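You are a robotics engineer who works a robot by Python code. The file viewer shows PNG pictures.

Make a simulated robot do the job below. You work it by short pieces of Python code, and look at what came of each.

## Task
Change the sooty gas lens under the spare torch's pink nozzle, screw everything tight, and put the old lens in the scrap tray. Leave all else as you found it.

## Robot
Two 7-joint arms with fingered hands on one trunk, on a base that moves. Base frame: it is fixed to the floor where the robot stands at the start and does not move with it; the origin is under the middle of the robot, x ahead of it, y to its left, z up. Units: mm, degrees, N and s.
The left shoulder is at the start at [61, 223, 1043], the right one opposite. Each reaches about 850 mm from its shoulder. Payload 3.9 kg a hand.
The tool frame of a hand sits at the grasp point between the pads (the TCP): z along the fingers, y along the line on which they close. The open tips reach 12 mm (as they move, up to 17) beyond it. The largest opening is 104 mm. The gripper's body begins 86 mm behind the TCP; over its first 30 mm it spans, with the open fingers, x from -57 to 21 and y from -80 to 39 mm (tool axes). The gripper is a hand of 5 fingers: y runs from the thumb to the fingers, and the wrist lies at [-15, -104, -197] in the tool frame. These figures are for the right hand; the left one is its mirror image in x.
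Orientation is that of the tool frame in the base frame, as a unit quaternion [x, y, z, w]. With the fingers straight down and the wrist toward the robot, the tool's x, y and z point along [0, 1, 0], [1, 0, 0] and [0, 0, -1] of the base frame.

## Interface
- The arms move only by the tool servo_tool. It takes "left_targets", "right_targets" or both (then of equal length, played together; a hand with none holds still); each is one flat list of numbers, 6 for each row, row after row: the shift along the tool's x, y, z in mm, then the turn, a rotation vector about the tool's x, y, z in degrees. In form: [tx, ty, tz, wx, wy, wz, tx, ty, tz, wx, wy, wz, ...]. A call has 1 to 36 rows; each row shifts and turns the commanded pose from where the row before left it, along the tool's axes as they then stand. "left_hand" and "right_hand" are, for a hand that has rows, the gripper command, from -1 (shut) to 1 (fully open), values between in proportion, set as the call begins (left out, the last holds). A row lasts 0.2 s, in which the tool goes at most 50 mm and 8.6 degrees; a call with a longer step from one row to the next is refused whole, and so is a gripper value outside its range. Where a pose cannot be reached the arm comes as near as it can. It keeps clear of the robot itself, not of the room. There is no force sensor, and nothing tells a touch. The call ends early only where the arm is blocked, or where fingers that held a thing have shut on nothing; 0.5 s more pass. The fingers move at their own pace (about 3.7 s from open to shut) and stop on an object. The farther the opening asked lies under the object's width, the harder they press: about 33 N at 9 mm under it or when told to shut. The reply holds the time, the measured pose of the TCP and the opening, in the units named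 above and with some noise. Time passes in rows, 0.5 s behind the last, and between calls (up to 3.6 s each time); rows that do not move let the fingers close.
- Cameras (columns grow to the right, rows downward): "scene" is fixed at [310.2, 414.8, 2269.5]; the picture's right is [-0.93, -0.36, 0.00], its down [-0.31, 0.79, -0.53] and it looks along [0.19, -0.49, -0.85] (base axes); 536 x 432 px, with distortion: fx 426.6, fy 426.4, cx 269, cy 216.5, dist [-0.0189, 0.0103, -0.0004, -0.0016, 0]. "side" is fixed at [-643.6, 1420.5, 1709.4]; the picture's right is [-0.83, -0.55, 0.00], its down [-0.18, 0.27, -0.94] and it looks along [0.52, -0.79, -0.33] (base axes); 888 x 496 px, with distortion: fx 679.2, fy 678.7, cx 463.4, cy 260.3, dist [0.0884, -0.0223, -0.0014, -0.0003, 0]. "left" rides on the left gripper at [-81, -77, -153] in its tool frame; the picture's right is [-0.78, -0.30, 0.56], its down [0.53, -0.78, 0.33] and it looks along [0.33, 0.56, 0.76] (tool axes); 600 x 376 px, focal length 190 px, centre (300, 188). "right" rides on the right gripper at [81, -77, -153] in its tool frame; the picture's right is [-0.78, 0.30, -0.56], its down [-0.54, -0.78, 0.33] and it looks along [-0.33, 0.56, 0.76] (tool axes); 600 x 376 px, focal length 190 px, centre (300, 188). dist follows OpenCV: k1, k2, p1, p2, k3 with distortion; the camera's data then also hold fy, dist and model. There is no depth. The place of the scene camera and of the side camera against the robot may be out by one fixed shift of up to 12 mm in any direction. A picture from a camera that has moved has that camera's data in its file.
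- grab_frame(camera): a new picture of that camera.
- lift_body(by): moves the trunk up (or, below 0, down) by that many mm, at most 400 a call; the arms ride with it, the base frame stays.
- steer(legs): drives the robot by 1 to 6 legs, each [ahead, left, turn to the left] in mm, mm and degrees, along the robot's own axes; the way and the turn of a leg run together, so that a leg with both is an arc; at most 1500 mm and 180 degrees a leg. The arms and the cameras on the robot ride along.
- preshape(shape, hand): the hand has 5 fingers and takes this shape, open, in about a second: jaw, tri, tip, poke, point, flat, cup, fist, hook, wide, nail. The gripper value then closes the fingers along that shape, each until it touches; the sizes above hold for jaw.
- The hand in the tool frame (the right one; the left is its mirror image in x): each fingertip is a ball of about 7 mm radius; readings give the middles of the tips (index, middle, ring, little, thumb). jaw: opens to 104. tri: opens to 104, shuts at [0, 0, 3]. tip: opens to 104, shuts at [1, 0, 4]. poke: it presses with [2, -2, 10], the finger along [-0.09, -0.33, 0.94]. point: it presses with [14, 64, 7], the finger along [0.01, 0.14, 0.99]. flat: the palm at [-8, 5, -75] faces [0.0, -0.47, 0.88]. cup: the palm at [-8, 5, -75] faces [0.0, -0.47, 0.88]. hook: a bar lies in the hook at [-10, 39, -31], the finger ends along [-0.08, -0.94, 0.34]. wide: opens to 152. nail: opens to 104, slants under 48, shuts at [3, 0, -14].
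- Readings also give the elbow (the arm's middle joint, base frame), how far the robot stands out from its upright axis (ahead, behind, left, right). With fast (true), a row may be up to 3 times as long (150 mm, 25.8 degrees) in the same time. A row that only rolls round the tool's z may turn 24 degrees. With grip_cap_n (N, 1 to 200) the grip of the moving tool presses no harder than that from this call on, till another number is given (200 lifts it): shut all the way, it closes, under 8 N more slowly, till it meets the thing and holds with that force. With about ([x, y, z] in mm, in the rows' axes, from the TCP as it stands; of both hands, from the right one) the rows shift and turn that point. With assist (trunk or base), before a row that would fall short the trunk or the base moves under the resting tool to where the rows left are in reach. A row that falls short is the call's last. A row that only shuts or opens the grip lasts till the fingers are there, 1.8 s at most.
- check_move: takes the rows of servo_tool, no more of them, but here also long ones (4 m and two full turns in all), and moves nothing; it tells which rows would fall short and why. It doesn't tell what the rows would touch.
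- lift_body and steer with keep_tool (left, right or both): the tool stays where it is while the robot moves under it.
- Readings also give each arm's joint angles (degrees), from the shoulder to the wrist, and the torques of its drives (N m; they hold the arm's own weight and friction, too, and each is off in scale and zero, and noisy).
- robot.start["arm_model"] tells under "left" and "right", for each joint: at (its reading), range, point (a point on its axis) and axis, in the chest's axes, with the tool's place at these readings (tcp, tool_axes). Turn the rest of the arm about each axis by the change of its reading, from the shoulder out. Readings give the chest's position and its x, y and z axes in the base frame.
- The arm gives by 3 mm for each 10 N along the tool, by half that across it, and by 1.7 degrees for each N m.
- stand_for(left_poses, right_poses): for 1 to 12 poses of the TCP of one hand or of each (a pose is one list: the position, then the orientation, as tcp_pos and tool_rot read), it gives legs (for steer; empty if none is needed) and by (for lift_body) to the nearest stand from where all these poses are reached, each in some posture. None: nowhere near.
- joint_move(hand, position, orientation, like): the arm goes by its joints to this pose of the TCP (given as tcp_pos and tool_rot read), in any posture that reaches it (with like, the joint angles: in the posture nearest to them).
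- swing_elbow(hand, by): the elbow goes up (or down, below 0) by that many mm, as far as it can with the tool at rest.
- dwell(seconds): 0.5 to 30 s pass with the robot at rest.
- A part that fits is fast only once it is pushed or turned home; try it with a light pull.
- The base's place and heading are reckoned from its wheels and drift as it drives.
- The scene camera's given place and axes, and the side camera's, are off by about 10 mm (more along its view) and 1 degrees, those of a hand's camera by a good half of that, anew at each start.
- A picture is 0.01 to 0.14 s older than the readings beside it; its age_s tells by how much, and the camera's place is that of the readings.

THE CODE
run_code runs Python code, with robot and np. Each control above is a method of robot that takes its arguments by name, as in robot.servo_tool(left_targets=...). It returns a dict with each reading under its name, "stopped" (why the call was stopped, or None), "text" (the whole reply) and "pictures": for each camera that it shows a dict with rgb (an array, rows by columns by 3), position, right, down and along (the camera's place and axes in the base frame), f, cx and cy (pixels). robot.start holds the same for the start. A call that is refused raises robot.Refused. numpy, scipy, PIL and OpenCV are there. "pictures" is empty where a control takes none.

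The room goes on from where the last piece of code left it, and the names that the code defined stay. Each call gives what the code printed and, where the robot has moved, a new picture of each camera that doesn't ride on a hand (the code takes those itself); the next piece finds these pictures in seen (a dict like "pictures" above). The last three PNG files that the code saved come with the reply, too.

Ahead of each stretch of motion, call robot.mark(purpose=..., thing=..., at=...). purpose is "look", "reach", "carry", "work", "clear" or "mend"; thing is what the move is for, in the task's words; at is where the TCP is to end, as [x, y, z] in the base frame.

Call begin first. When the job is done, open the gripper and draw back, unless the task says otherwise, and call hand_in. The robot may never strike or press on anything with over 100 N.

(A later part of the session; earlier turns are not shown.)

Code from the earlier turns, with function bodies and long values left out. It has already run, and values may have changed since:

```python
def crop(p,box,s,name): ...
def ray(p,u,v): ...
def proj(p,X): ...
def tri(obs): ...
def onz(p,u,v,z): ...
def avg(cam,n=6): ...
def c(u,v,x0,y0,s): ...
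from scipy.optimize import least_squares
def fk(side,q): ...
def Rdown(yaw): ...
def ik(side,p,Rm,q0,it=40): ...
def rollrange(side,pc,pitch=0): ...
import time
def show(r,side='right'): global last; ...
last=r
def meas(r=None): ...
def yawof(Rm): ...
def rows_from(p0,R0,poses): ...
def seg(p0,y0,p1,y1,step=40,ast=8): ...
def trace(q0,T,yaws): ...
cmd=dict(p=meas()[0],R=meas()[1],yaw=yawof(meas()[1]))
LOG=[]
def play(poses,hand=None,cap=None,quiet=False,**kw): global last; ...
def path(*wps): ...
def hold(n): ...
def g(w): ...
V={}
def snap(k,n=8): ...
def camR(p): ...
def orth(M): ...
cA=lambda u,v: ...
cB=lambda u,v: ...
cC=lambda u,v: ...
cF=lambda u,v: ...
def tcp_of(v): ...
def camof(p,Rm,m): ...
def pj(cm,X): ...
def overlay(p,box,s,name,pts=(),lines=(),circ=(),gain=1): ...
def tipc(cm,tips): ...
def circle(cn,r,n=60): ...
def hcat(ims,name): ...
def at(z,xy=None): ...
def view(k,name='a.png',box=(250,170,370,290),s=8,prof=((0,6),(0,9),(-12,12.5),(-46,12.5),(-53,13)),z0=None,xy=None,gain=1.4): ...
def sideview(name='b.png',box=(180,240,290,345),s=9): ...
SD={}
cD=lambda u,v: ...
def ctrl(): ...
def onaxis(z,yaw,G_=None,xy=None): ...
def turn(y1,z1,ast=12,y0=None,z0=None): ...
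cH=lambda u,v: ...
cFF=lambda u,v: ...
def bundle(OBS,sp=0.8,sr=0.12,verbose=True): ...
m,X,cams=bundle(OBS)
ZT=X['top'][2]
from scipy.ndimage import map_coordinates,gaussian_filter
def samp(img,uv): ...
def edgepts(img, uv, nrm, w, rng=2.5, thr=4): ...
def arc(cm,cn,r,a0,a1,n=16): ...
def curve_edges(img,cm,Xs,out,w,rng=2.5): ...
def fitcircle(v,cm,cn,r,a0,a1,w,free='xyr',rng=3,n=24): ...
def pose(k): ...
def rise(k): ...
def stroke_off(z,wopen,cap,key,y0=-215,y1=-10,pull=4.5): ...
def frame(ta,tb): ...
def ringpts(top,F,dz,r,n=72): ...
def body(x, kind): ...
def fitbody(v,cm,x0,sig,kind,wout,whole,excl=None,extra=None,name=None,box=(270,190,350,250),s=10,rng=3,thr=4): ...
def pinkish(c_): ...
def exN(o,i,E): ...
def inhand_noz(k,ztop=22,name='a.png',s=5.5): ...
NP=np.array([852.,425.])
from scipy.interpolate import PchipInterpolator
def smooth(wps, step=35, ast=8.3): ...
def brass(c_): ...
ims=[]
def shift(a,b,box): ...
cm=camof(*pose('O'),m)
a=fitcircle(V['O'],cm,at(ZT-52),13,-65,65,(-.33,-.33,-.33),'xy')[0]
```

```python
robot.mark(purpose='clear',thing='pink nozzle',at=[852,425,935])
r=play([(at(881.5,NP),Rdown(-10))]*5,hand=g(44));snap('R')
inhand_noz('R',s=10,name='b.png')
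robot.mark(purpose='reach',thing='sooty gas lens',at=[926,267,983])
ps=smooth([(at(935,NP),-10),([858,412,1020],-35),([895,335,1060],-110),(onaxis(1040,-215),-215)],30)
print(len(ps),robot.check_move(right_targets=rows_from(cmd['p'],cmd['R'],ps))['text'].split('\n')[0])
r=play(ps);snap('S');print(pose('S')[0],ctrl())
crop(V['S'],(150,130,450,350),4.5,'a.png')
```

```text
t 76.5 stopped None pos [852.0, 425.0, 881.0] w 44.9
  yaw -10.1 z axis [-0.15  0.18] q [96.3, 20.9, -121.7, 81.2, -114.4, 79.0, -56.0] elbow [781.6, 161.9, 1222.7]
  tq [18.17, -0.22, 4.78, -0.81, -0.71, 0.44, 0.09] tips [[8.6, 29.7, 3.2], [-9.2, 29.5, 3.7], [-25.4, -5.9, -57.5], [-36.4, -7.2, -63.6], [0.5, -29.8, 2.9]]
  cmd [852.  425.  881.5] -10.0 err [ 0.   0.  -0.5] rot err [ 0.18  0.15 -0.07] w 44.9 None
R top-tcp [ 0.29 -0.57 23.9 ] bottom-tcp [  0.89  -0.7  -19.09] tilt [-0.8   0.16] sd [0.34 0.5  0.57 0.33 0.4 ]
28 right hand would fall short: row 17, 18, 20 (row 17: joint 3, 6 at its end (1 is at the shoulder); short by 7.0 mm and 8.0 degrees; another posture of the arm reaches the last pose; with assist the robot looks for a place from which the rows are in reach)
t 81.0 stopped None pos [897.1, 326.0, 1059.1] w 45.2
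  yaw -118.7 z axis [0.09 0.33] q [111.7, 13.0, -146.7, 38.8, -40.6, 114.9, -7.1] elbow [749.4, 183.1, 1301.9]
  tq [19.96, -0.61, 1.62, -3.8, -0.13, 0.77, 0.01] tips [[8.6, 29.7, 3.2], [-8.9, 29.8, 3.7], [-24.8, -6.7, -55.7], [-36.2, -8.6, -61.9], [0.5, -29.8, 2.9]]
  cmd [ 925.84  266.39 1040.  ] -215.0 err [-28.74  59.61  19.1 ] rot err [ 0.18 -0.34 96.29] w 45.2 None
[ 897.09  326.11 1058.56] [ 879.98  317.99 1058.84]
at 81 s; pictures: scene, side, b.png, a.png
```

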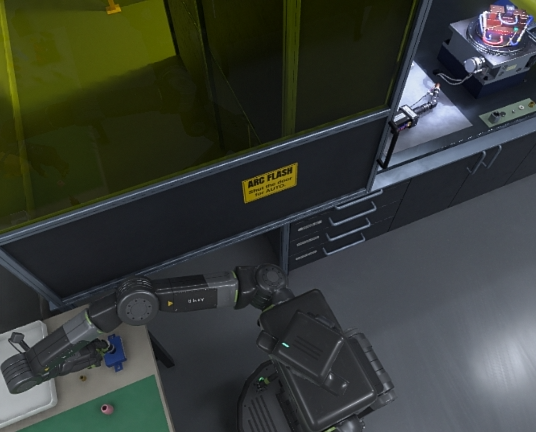

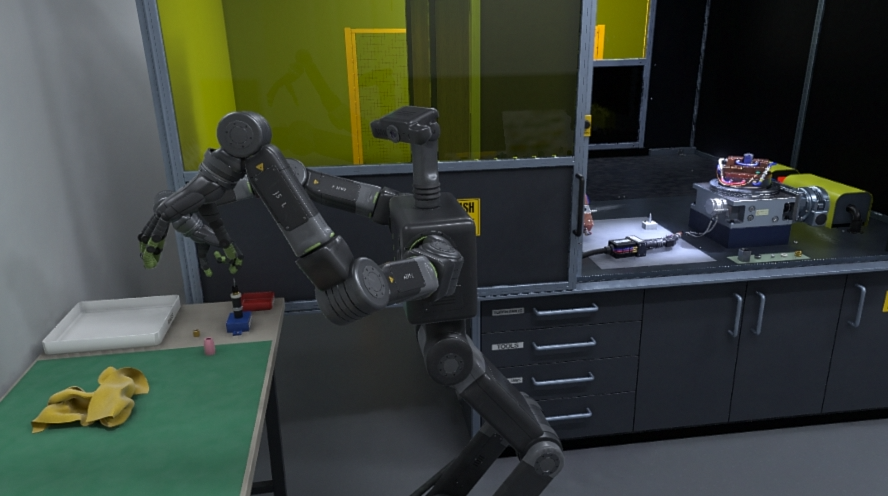

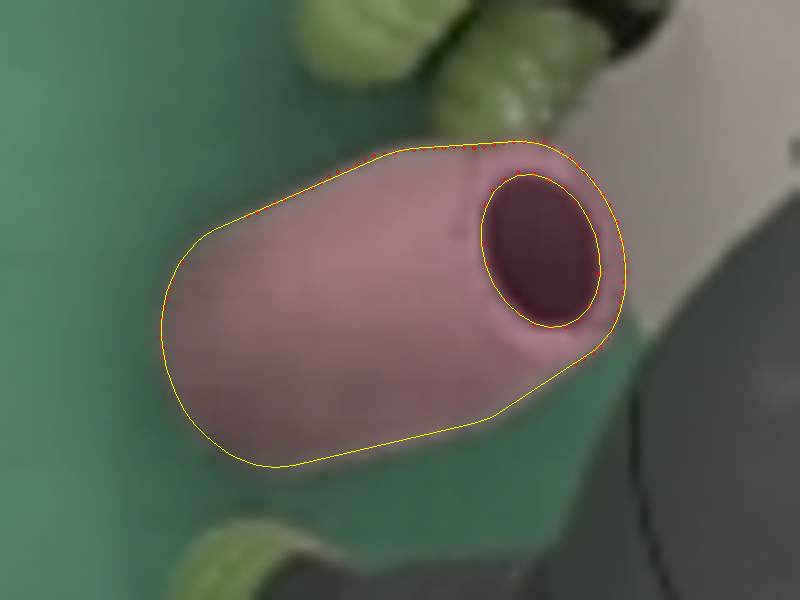

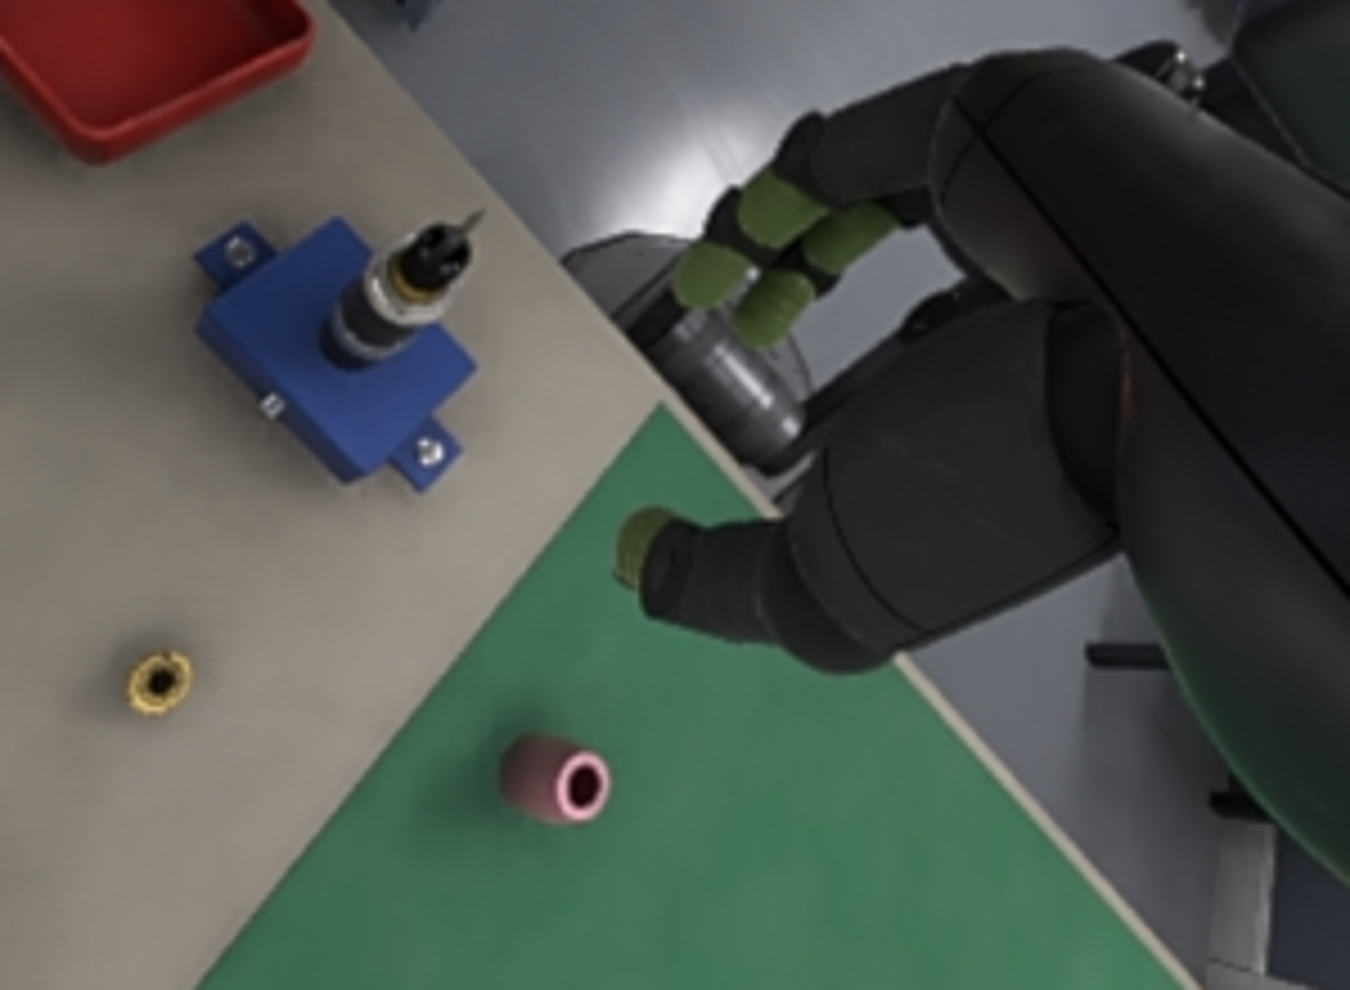

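```python
print([l for l in last['text'].split('\n') if not l.startswith('left')])
def ftips(rows):
    r=robot.check_move(right_targets=rows);return np.array(r['right fingertips at the last pose, as now bent (base frame)'])
def ctrlpose():
    W=ftips([0]*6);cols=[]
    for i in range(3):
        row=[0]*6;row[i]=2000;cols.append((ftips(row)-W).mean(0)/2000)
    Rm=orth(np.array(cols).T);return (W-np.array(last['right_fingertips'])@Rm.T).mean(0),Rm
p,Rm=ctrlpose();print(p,yawof(Rm),np.degrees(Rm[:2,2]))
for q,Rq in ps[15:22]:print(q,yawof(Rq))
```

```text
['time_s: 81.0', 'right_tcp_pos: [897.1, 326.0, 1059.1]', 'right_tool_rot: [0.969, -0.248, 0.0, -0.003]', 'right_gripper_width: 45.2', 'right_shape: tri', 'right_fingertips: [[8.6, 29.7, 3.2], [-8.9, 29.8, 3.7], [-24.8, -6.7, -55.7], [-36.2, -8.6, -61.9], [0.5, -29.8, 2.9]]', 'right_joint angles: [111.7, 13.0, -146.7, 38.8, -40.6, 114.9, -7.1]', 'right_joint torques: [19.96, -0.61, 1.62, -3.8, -0.13, 0.77, 0.01]', 'right_elbow: [749.4, 183.1, 1301.9]', 'right hand out of reach, approached as far as the arm can: row 17 (row 17: joint 3, 6 at its end (1 is at the shoulder); short by 7.0 mm and 8.0 degrees)', "right joints allow a turn about the tool's z of: [0.0, -190.0]", 'trunk travel left (down, up): [-318.0, 73.0]', 'robot x, y, heading: [321.6, 154.9, 45.1]', 'stands out: [680.0, 355.0, 560.0, 355.0]', 'chest position: [303.8, 139.7, 1205.3]', 'chest axes: [[0.7025, 0.7113, -0.0225], [-0.7115, 0.7027, -0.0012], [0.0149, 0.0168, 0.9997]]']
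Traceback (most recent call last):
  File "code36", line 10, in <module>
    p,Rm=ctrlpose();print(p,yawof(Rm),np.degrees(Rm[:2,2]))
         ~~~~~~~~^^
  File "code36", line 8, in ctrlpose
    row=[0]*6;row[i]=2000;cols.append((ftips(row)-W).mean(0)/2000)
                                       ~~~~~^^^^^
  File "code36", line 4, in ftips
    r=robot.check_move(right_targets=rows);return np.array(r['right fingertips at the last pose, as now bent (base frame)'])
Refused: 2000 is not a number from -1500 to 1500
at 81 s; pictures: scene, side
```

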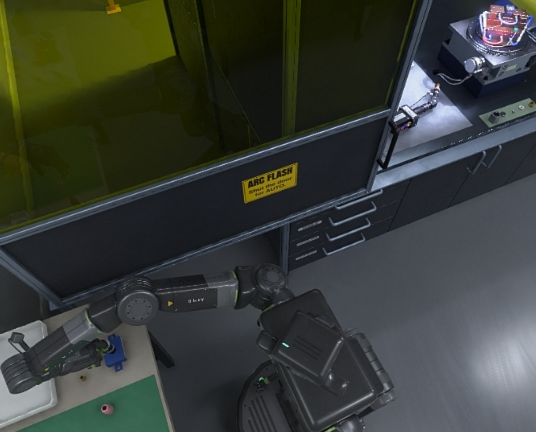

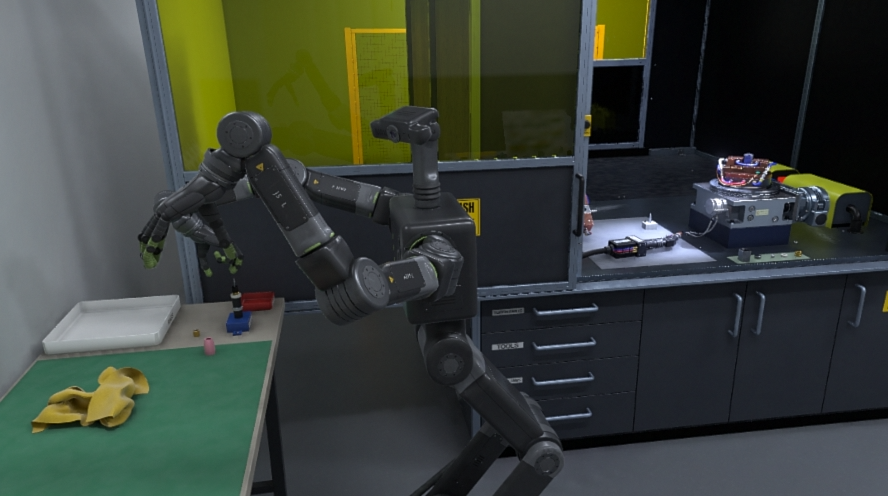

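```python
def ctrlpose():
    W=ftips([0]*6);cols=[]
    for i in range(3):
        row=[0]*6;row[i]=800;cols.append((ftips(row)-W).mean(0)/800)
    Rm=orth(np.array(cols).T);return (W-np.array(last['right_fingertips'])@Rm.T).mean(0),Rm
def sync():
    p,Rm=ctrlpose();y=yawof(Rm);y=y-360 if y>90 else y
    print('sync dp',p-cmd['p'],'yaw',round(y,2),'tilt',np.degrees(Rm[:2,2]))
    cmd.update(p=p,R=Rm,yaw=y)
def reach(ps): return robot.check_move(right_targets=rows_from(cmd['p'],cmd['R'],ps))['text'].split('\n')[0]
def go(ps,**kw):
    t=reach(ps);assert t=='every row is in reach',t
    return play(ps,**kw)
t0=time.time();sync();print(cmd['p'],time.time()-t0)
ps=smooth([([908,295,1052],-135),(onaxis(1036,-215),-215)],15);print(len(ps),reach(ps))
```

```text
sync dp [-29.09  60.1   18.87] yaw -118.65 tilt [0.25 0.51]
[ 896.75  326.49 1058.87] 1.6506295204162598
13 every row is in reach
at 81 s; pictures: scene, side
```

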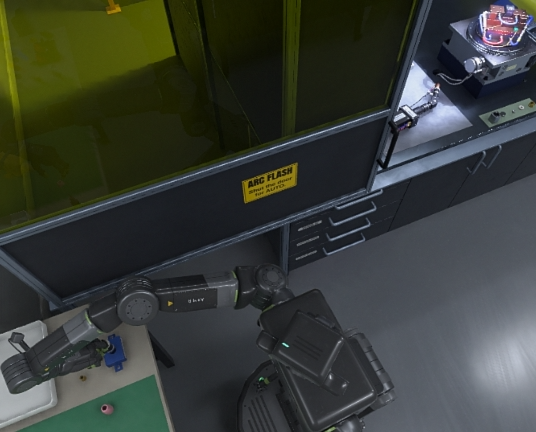

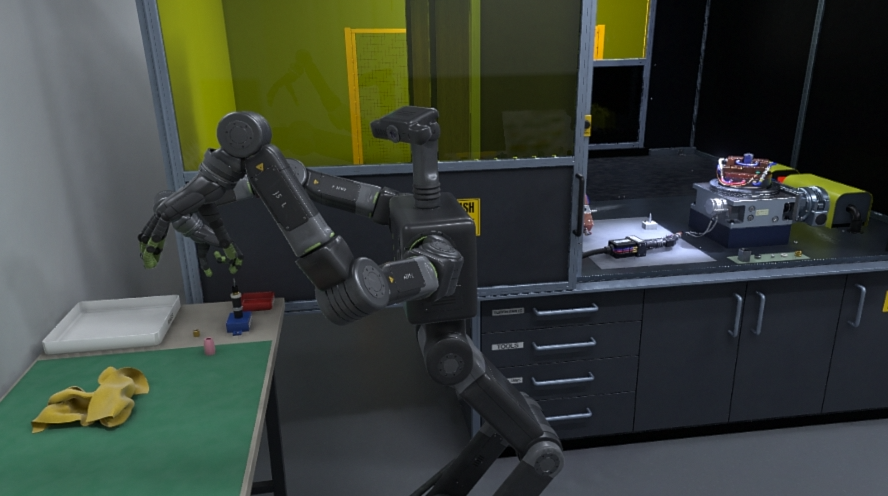

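```python
AX=np.array([925.5,267.5])
robot.mark(purpose='reach',thing='sooty gas lens',at=[926,267,982])
ps=smooth([([908,295,1052],-135),(onaxis(1036,-215),-215)],15)+seg(onaxis(1036,-215),-215,onaxis(981.5,-215),-215,14)
r=go(ps,hand=g(34));snap('T');print(pose('T')[0]);sync()
def ringxy(k):
    cm=camof(*pose(k),m);return fitcircle(V[k],cm,at(ZT-52),13,-65,65,(-.33,-.33,-.33),'xy')[0][:2]
def lensview(k,z0=969,box=(265,190,345,250),s=10,name='a.png'):
    p,Rm=pose(k);cm=camof(p,Rm,m);a=ringxy(k);print(k,'axis',a,'axis in tool',(Rm.T@(at(p[2],a)-p))[:2],'z',p[2].round(2))
    A=overlay(V[k],box,s,name,gain=2)
    B=overlay(V[k],box,s,name,lines=[pj(cm,circle(at(z,a),r)) for z,r in((962,9),(z0,8),(z0+16,8))],pts=[pj(cm,at(1015,a))],circ=tipc(camof(np.zeros(3),np.eye(3),m),V[k]['tips'][[0,1,4]]),gain=2)
    hcat([A,B],name)
lensview('T')
```

```text
t 85.5 stopped None pos [928.1, 265.7, 981.9] w 33.1
  yaw 145.0 z axis [-0.05 -0.15] q [104.2, 48.6, -122.0, 58.0, -33.5, 82.2, 77.8] elbow [814.1, 4.1, 1244.4]
  tq [16.27, -3.22, 5.27, -1.41, 0.68, 0.24, 0.1] tips [[7.8, 23.5, 4.5], [-9.3, 24.6, 4.6], [-24.8, -6.7, -55.7], [-36.2, -8.6, -61.9], [-0.2, -23.9, 2.6]]
  cmd [925.79 266.69 981.5 ] -215.0 err [ 2.31 -0.99  0.4 ] rot err [-0.15  0.05  0.03] w 33.1 None
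[927.39 266.48 981.71]
sync dp [-0.1   0.    0.52] yaw -214.95 tilt [ 0.04 -0.02]
T axis [926.27 267.69] axis in tool [-0.34  1.61] z 981.71
at 85 s; pictures: scene, side, a.png
```

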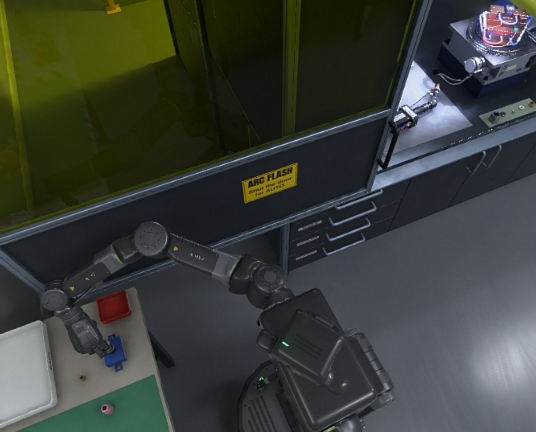

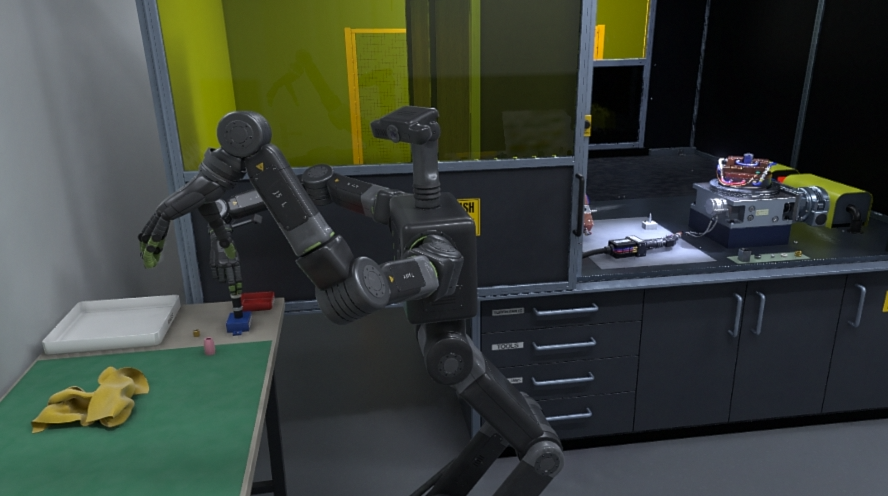

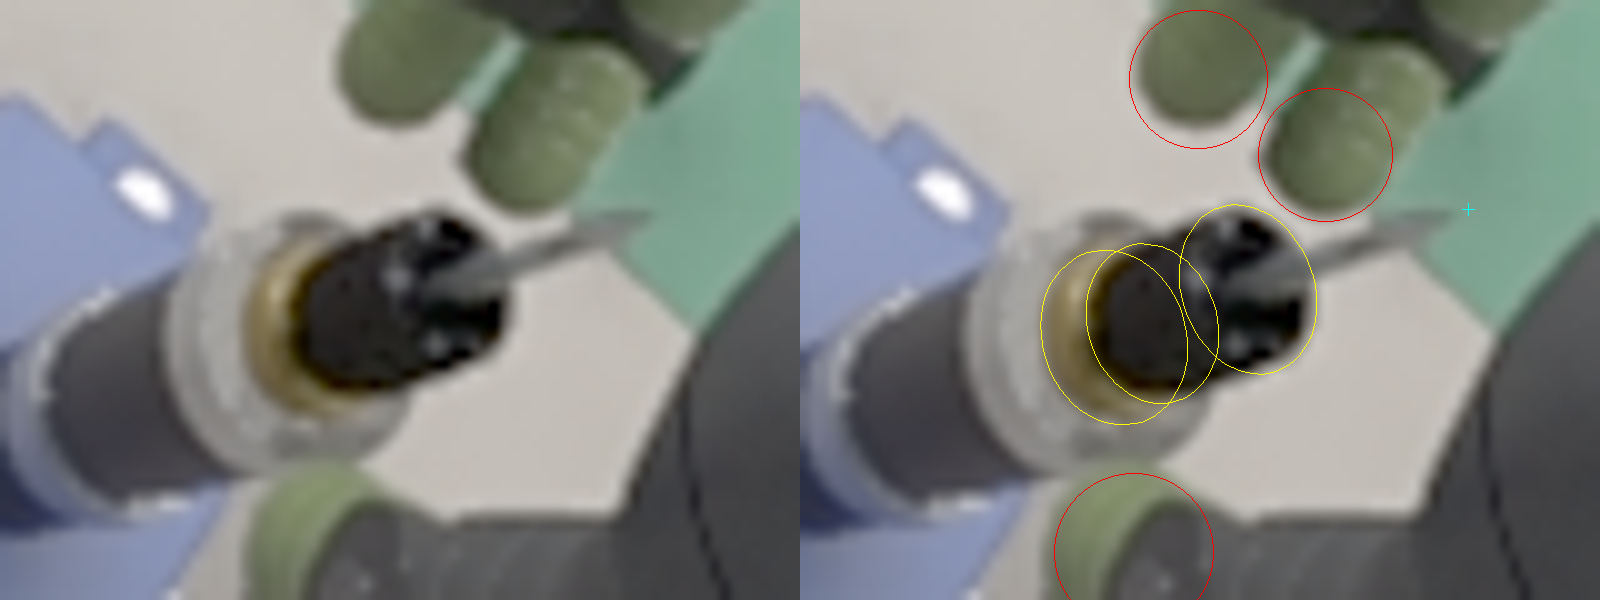

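```python
r=play([(onaxis(981.5,-215),Rdown(-215))]*5,hand=-1,cap=15);snap('U');lensview('U')
```

```text
t 86.9 stopped None pos [926.5, 267.9, 980.7] w 8.2
  yaw 145.0 z axis [-0.04 -0.41] q [104.2, 48.6, -122.0, 58.0, -33.5, 82.2, 77.9] elbow [814.1, 4.1, 1244.4]
  tq [15.55, -2.79, 5.14, -1.62, 0.62, 0.17, -0.02] tips [[8.4, 8.5, 4.1], [-9.3, 9.5, 3.9], [-24.5, -7.4, -55.9], [-36.0, -8.4, -62.9], [0.0, -12.6, 3.2]]
  cmd [925.79 266.69 981.5 ] -215.0 err [ 0.71  1.21 -0.8 ] rot err [-0.41  0.04  0.03] w 8.2 None
U axis [925.64 267.15] axis in tool [0.63 0.19] z 980.58
at 87 s; pictures: scene, side, a.png
```

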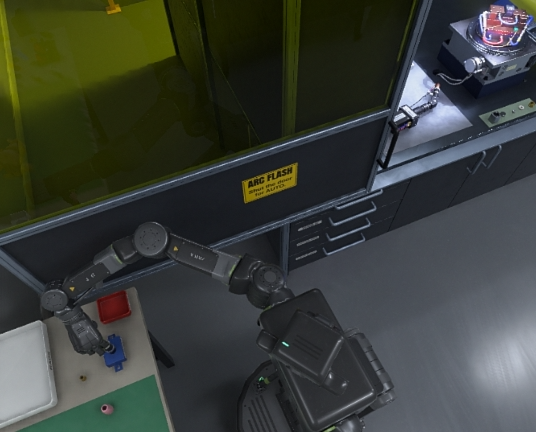

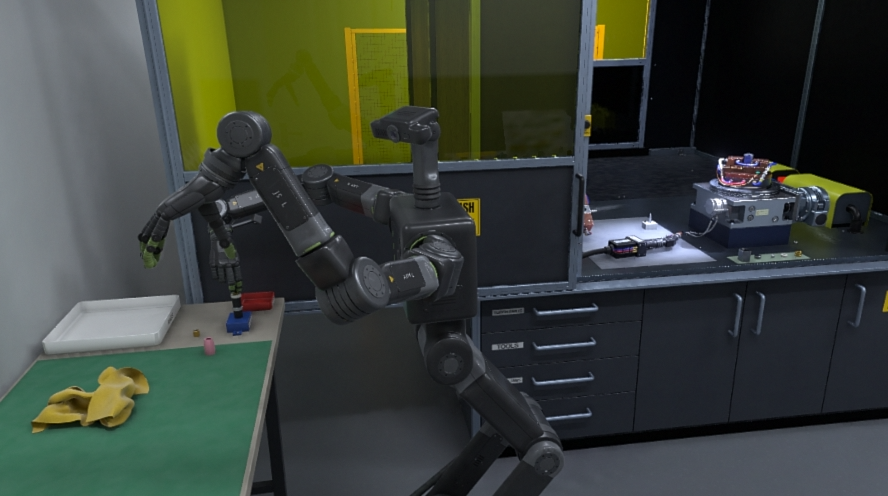

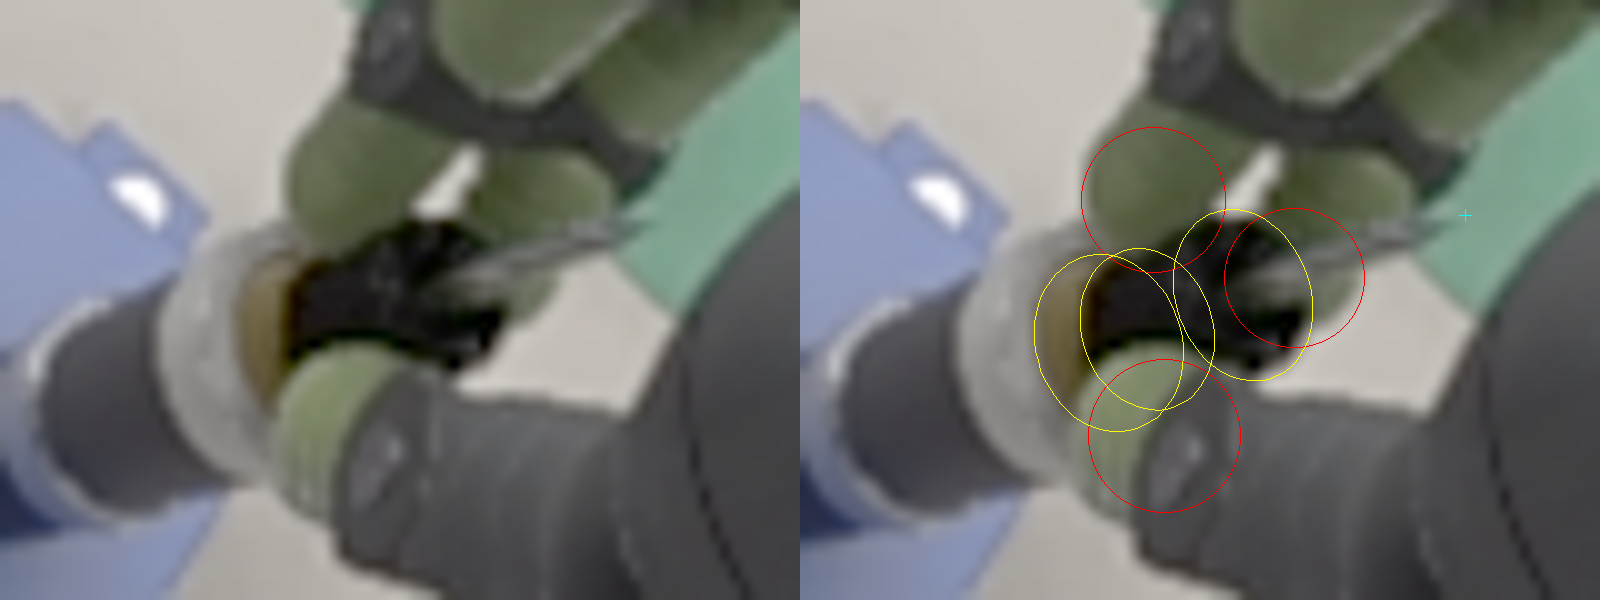

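```python
G=np.array([-0.3,0.4,0])
robot.mark(purpose='work',thing='sooty gas lens',at=[925,268,983])
r=go(turn(-185,981.5,7.5)+turn(-10,983,17.5,y0=-185,z0=981.5));snap('W1');lensview('W1');sync()
```

```text
t 90.3 stopped None pos [924.7, 267.7, 982.7] w 5.5
  yaw -9.5 z axis [-0.03 -0.32] q [114.2, 51.0, -125.3, 103.8, -116.3, 81.3, -69.4] elbow [808.5, -17.2, 1276.7]
  tq [16.26, -5.04, 7.54, -0.83, -1.1, -0.65, 0.18] tips [[9.9, 8.5, 4.4], [-9.3, 9.5, 3.9], [-24.7, -5.3, -65.9], [-37.1, -4.8, -70.4], [-1.7, -12.6, 1.4]]
  cmd [925.16 267.86 983.  ] -10.0 err [-0.46 -0.16 -0.3 ] rot err [-0.32  0.03  0.51] w 5.5 None
W1 axis [925.78 267.52] axis in tool [0.29 1.02] z 981.4
sync dp [ 0.36  0.78 -0.91] yaw -10.01 tilt [0.01 0.04]
at 90 s; pictures: scene, side, a.png
```

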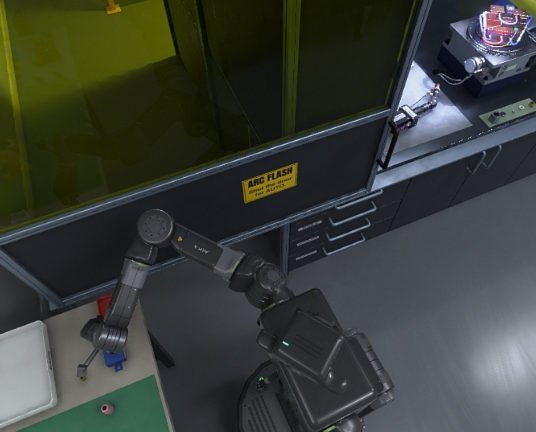

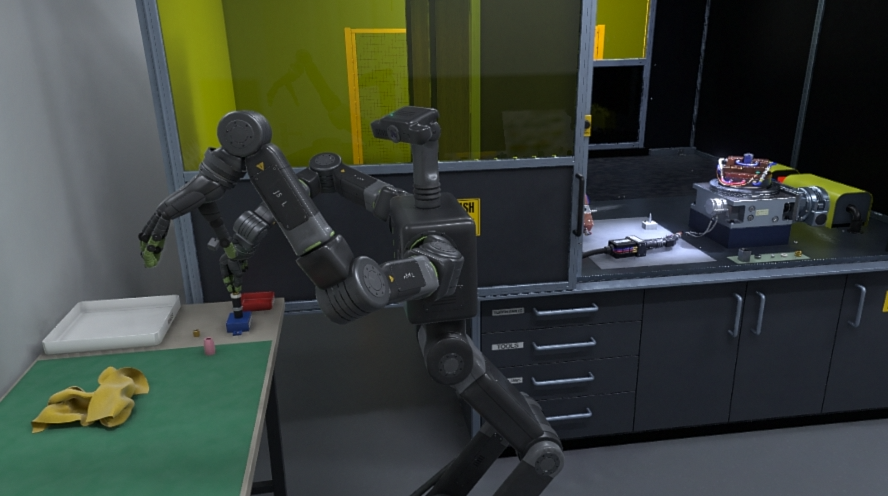

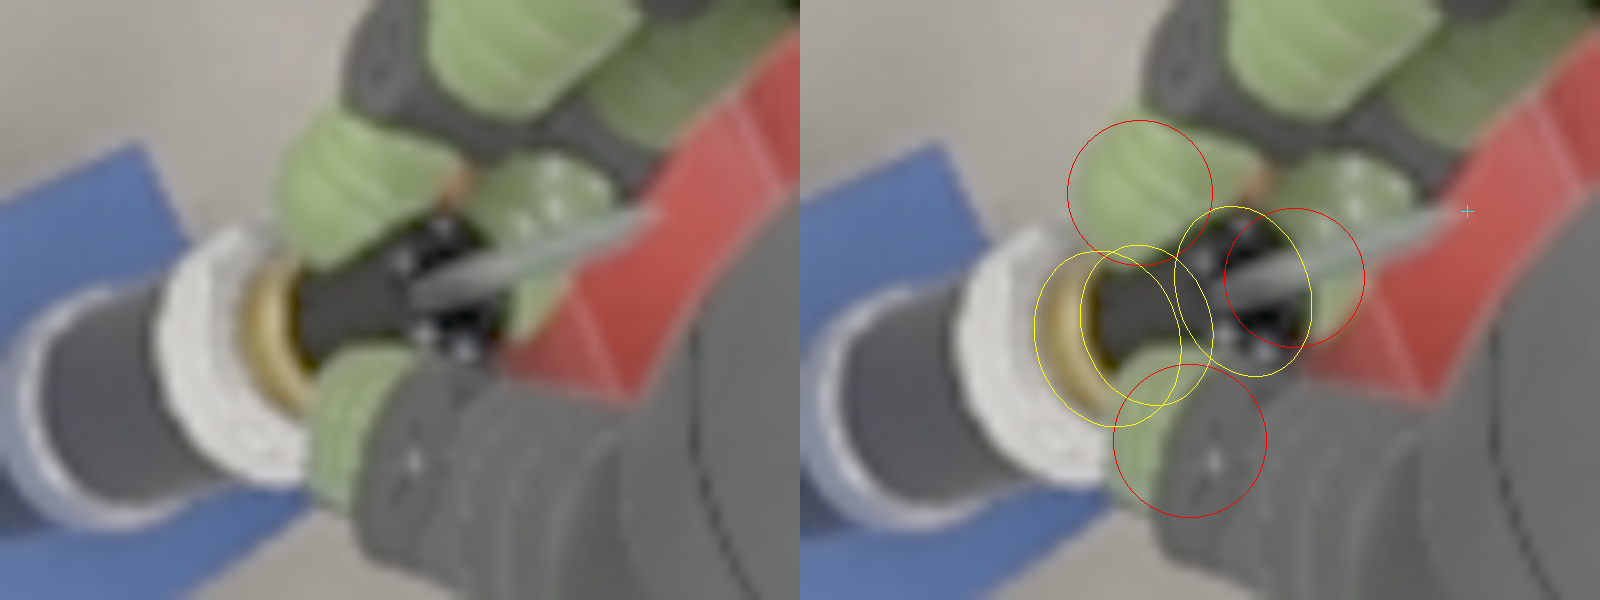

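```python
def lensz(k,z0=984,dark=True,name='b.png'):
    cm=camof(*pose(k),m);a=ringxy(k)
    if dark:
        ex=lambda o,i,E:(o[:,0]>1.3*o[:,2])|(i.mean(1)>45)|(o.mean(1)<60)
        x,sd,im=fitbody(V[k],cm,[*a,z0,0,0,7.5,15,4],[0,0,3,0,0,.3,.3,0],'lens',(.33,.33,.33),None,ex,name=name,box=(280,200,340,240),s=10)
    else:
        ex=lambda o,i,E:(o[:,0]>1.3*o[:,2])|(o[:,1]>1.1*o[:,0])
        x,sd,im=fitbody(V[k],cm,[*a,z0,0,0,7.5,15,4],[0,0,3,0,0,.3,.3,0],'lens',(0,0,1),None,ex,name=name,box=(280,200,340,240),s=10)
    print(k,'lens top',x[2].round(2),'+-',sd[2].round(2),'R,L',x[5:7]);return im
play([(onaxis(982,-10),Rdown(-10))]*3,hand=g(32),quiet=True)
go(turn(-215,982,21),quiet=True);snap('W1o')
hcat([lensz('T'),lensz('W1o')],'b.png');lensview('W1o')
```

```text
cmd [925.16 267.86 982.  ] -10.0 err [-0.76 -0.06  0.8 ] rot err [0.   0.   0.18] w 33.2 None
  cmd [925.66 267.02 982.  ] -215.0 err [0.14 0.08 0.4 ] rot err [-0.26  0.25  0.03] w 33.2 None
T lens top 984.74 +- 0.18 R,L [ 7.85 15.  ]
W1o lens top 985.29 +- 0.2 R,L [ 7.83 15.  ]
W1o axis [924.92 268.51] axis in tool [-1.15  1.39] z 982.37
at 95 s; pictures: scene, side, b.png, a.png
```

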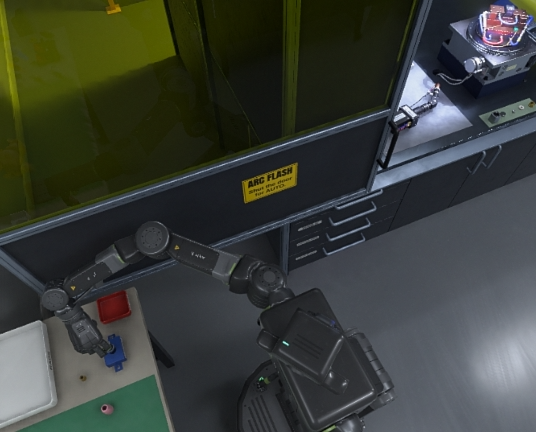

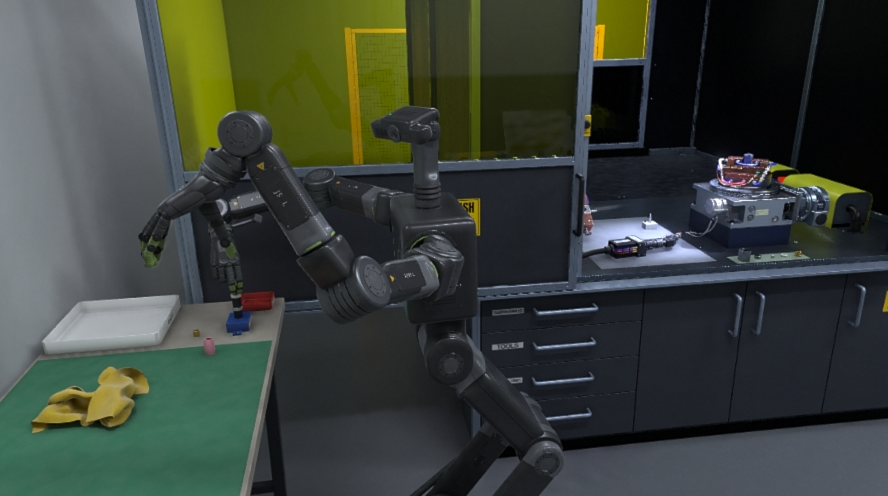

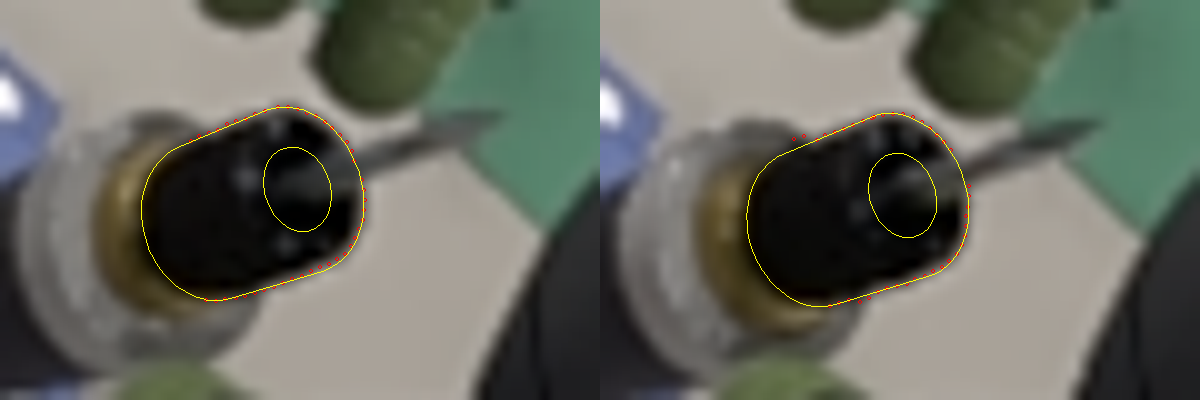

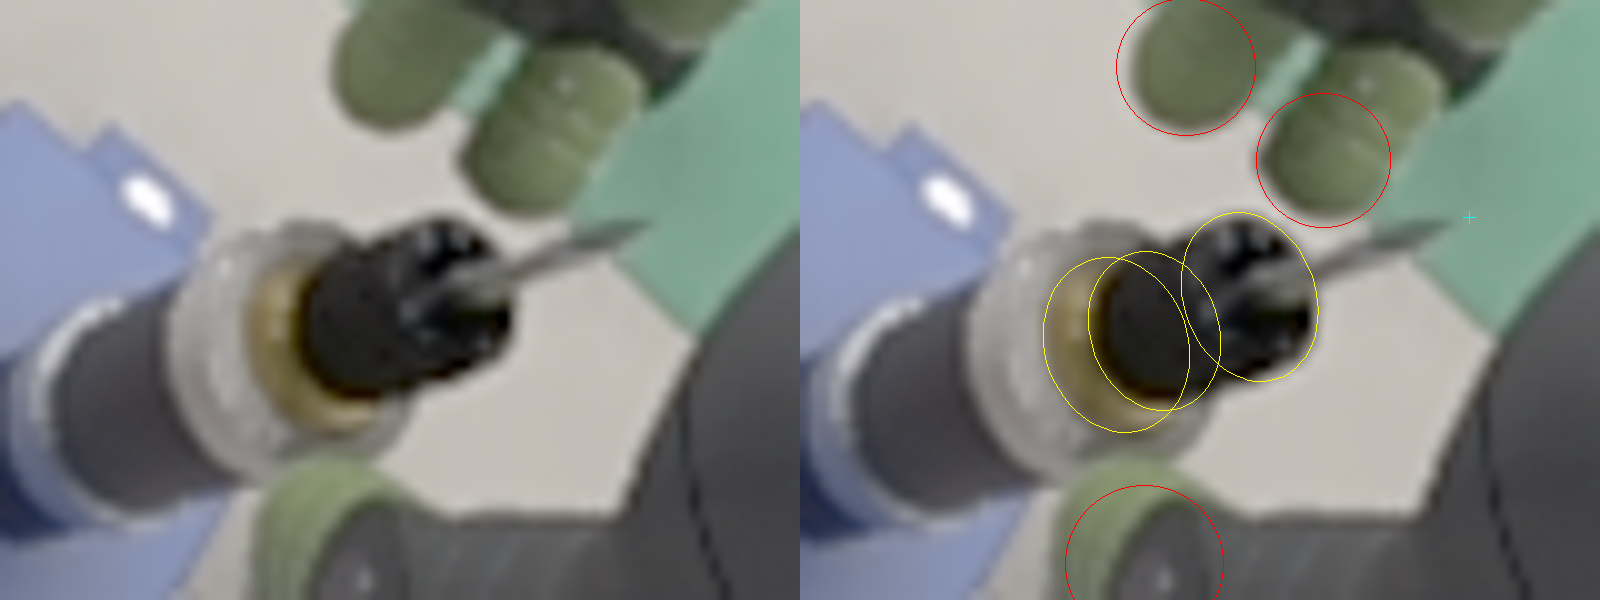

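```python
def grip_turn_off(z,cap,key,pull=4.5):
    play([(onaxis(z,-215),Rdown(-215))]*4,hand=-1,cap=cap,quiet=True);snap(key+'0',4)
    r=go(turn(-40,z+1,17.5)+turn(-10,z+pull,15,y0=-40,z0=z+1));snap(key);lensview(key);sync()
    print('z start',pose(key+'0')[0][2],'z end',pose(key)[0][2],'cmd',cmd['p'][2])
def open_back(z,key,w=32,y=-215):
    play([(onaxis(z,cmd['yaw']),Rdown(cmd['yaw']))]*3,hand=g(w),quiet=True)
    go(turn(y,z,21),quiet=True);snap(key)
grip_turn_off(982,12,'W2')
```

```text
cmd [925.66 267.02 982.  ] -215.0 err [-0.16  0.18  0.2 ] rot err [-0.11  0.2  -0.23] w 9.6 None
t 99.7 stopped None pos [924.9, 267.3, 984.3] w 8.6
  yaw -9.8 z axis [ 0.02 -0.73] q [113.7, 51.3, -124.0, 104.0, -116.5, 82.6, -69.6] elbow [807.8, -18.2, 1276.6]
  tq [18.19, -3.16, 6.9, -1.34, -1.07, 1.06, -0.05] tips [[9.0, 9.3, 4.1], [-8.8, 9.6, 4.0], [-25.6, -3.2, -65.7], [-36.8, -4.9, -71.5], [1.0, -12.5, 1.7]]
  cmd [925.16 267.86 986.5 ] -10.0 err [-0.26 -0.56 -2.2 ] rot err [-0.73 -0.02  0.18] w 8.6 None
W2 axis [926.03 266.96] axis in tool [-0.04  0.99] z 984.25
sync dp [ 0.09 -0.08  0.41] yaw -9.98 tilt [-0.03 -0.04]
z start 981.8130689325524 z end 984.2543833325798 cmd 986.9114375459314
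at 100 s; pictures: scene, side, a.png
```

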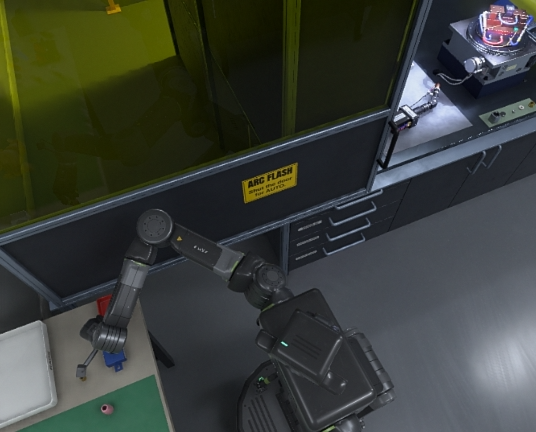

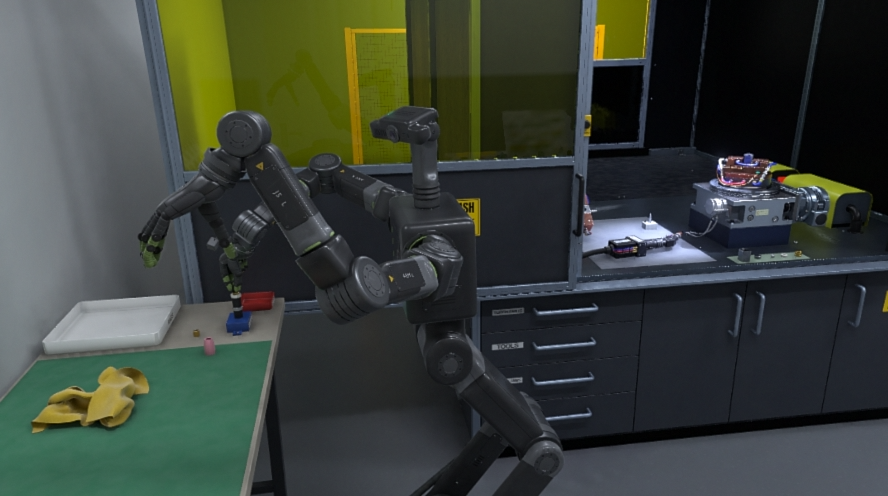

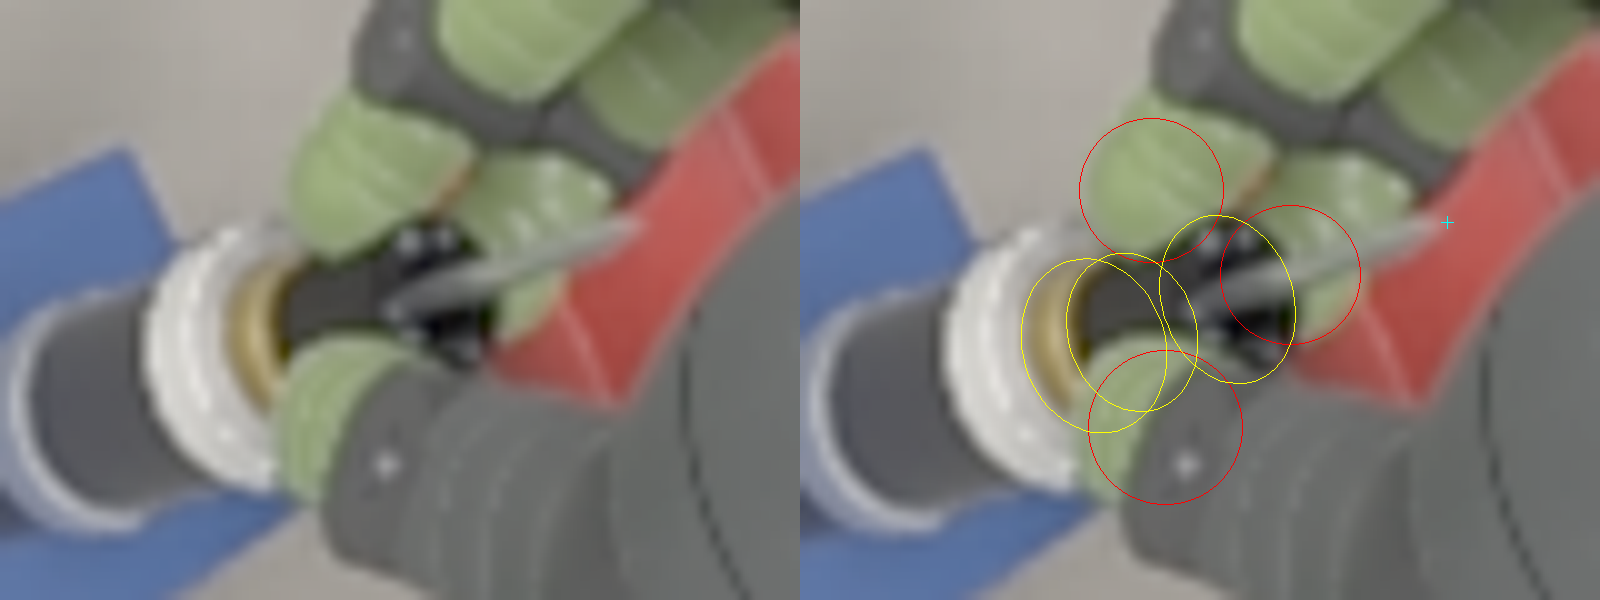

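```python
open_back(982,'W2o');lensz('W2o');grip_turn_off(982,12,'W3')
```

```text
cmd [925.16 267.86 982.  ] -10.0 err [-0.46  0.44  0.4 ] rot err [-0.01 -0.16  0.17] w 30.4 None
  cmd [925.66 267.02 982.  ] -215.0 err [ 0.84 -0.82 -0.2 ] rot err [-0.05  0.1  -0.08] w 33.3 None
W2o lens top 985.63 +- 0.21 R,L [ 7.79 14.99]
  cmd [925.66 267.02 982.  ] -215.0 err [-1.16 -0.52 -0.3 ] rot err [ 0.05 -0.1   0.03] w 6.9 None
t 108.4 stopped None pos [925.3, 267.4, 983.1] w 6.9
  yaw -9.5 z axis [ 0.22 -0.26] q [114.7, 51.1, -125.7, 104.2, -116.3, 81.4, -69.0] elbow [807.9, -17.0, 1278.4]
  tq [16.65, -4.03, 6.7, 0.31, -0.63, 0.5, 0.02] tips [[10.1, 8.4, 4.6], [-8.0, 9.9, 3.6], [-24.9, -4.5, -65.6], [-37.3, -5.4, -71.2], [1.5, -13.2, 2.0]]
  cmd [925.16 267.86 986.5 ] -10.0 err [ 0.14 -0.46 -3.4 ] rot err [-0.26 -0.22  0.51] w 6.9 None
W3 axis [925.49 267.84] axis in tool [0.18 0.41] z 982.64
sync dp [0.42 0.51 0.58] yaw -9.99 tilt [-0.    0.01]
z start 981.1001847706565 z end 982.6369789547243 cmd 987.0814223809851
at 108 s; pictures: scene, side, b.png, a.png
```

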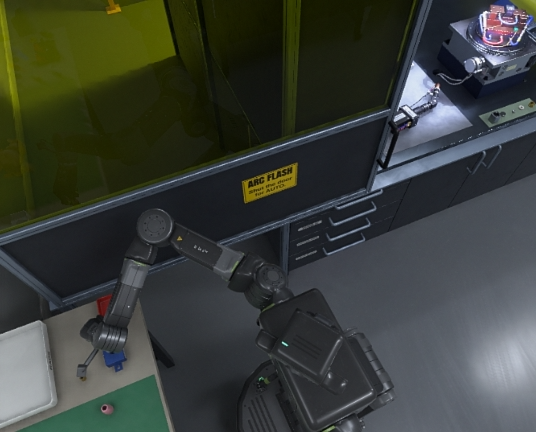

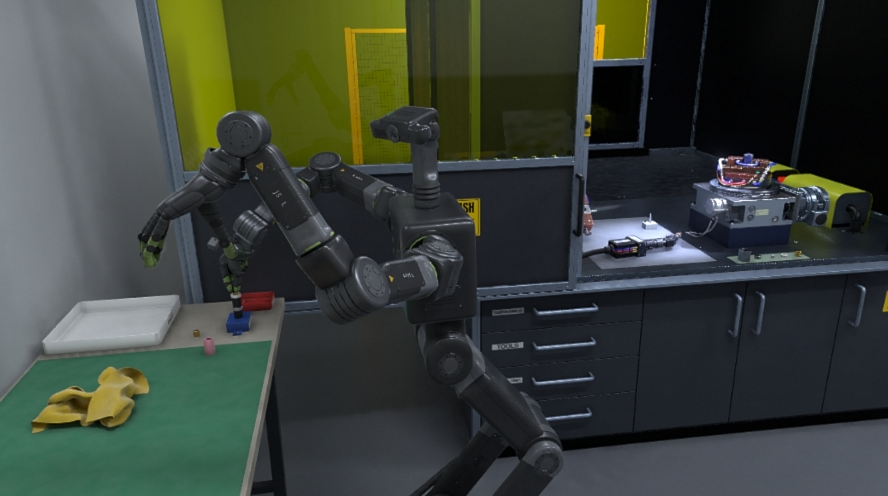

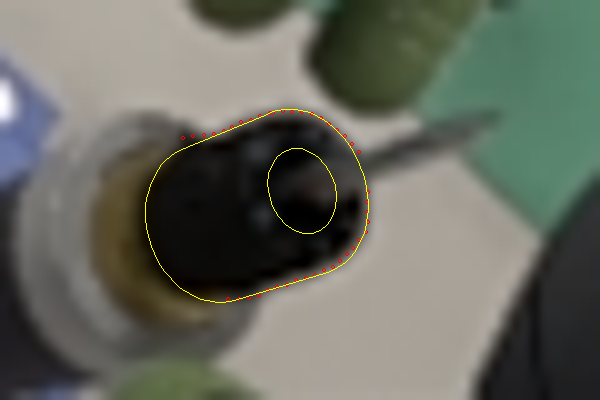

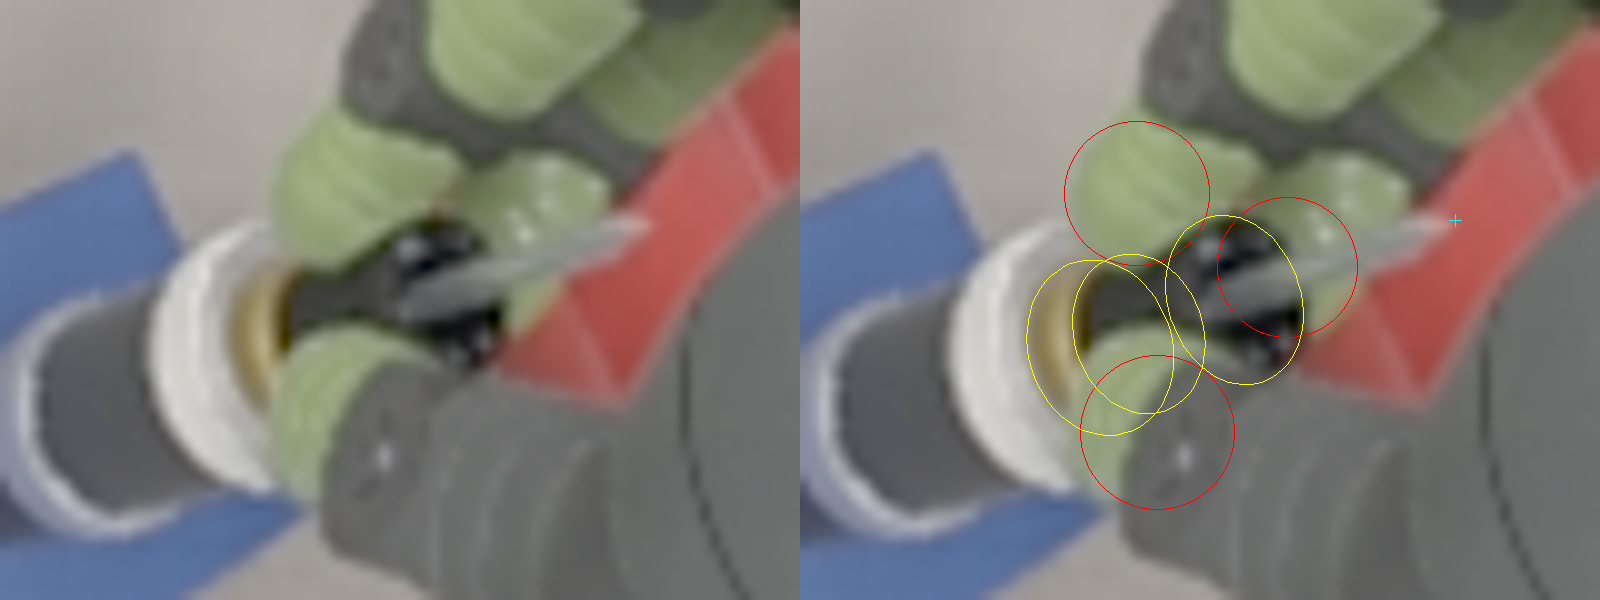

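```python
open_back(982.5,'W3o');lensz('W3o');grip_turn_off(982.5,12,'W4')
```

```text
cmd [925.16 267.86 982.5 ] -10.0 err [ 0.74 -0.46  0.6 ] rot err [-0.09 -0.07 -0.15] w 31.2 None
  cmd [925.66 267.02 982.5 ] -215.0 err [-0.56 -0.02 -1.2 ] rot err [-0.05  0.1  -0.23] w 34.0 None
W3o lens top 986.16 +- 0.22 R,L [ 7.8  14.98]
  cmd [925.66 267.02 982.5 ] -215.0 err [-0.66 -0.62  0.5 ] rot err [0.1  0.05 0.03] w 7.9 None
t 117.6 stopped None pos [924.7, 269.4, 983.3] w 7.4
  yaw -9.8 z axis [ 0.19 -0.59] q [113.3, 51.3, -123.8, 103.7, -116.6, 82.5, -69.5] elbow [808.7, -12.4, 1276.8]
  tq [16.41, -3.55, 6.14, -0.98, -1.12, 0.99, 0.01] tips [[8.7, 8.2, 3.6], [-9.5, 9.9, 2.5], [-25.7, -4.2, -65.8], [-36.9, -5.6, -72.1], [0.6, -12.0, 2.9]]
  cmd [925.16 267.86 987.  ] -10.0 err [-0.46  1.54 -3.7 ] rot err [-0.59 -0.19  0.18] w 7.4 None
W4 axis [925.54 267.88] axis in tool [-1.07  0.87] z 983.14
sync dp [ 0.54  0.18 -0.38] yaw -9.96 tilt [-0.01  0.  ]
z start 982.2353934596164 z end 983.1403955691651 cmd 986.6196373984585
at 118 s; pictures: scene, side, b.png, a.png
```

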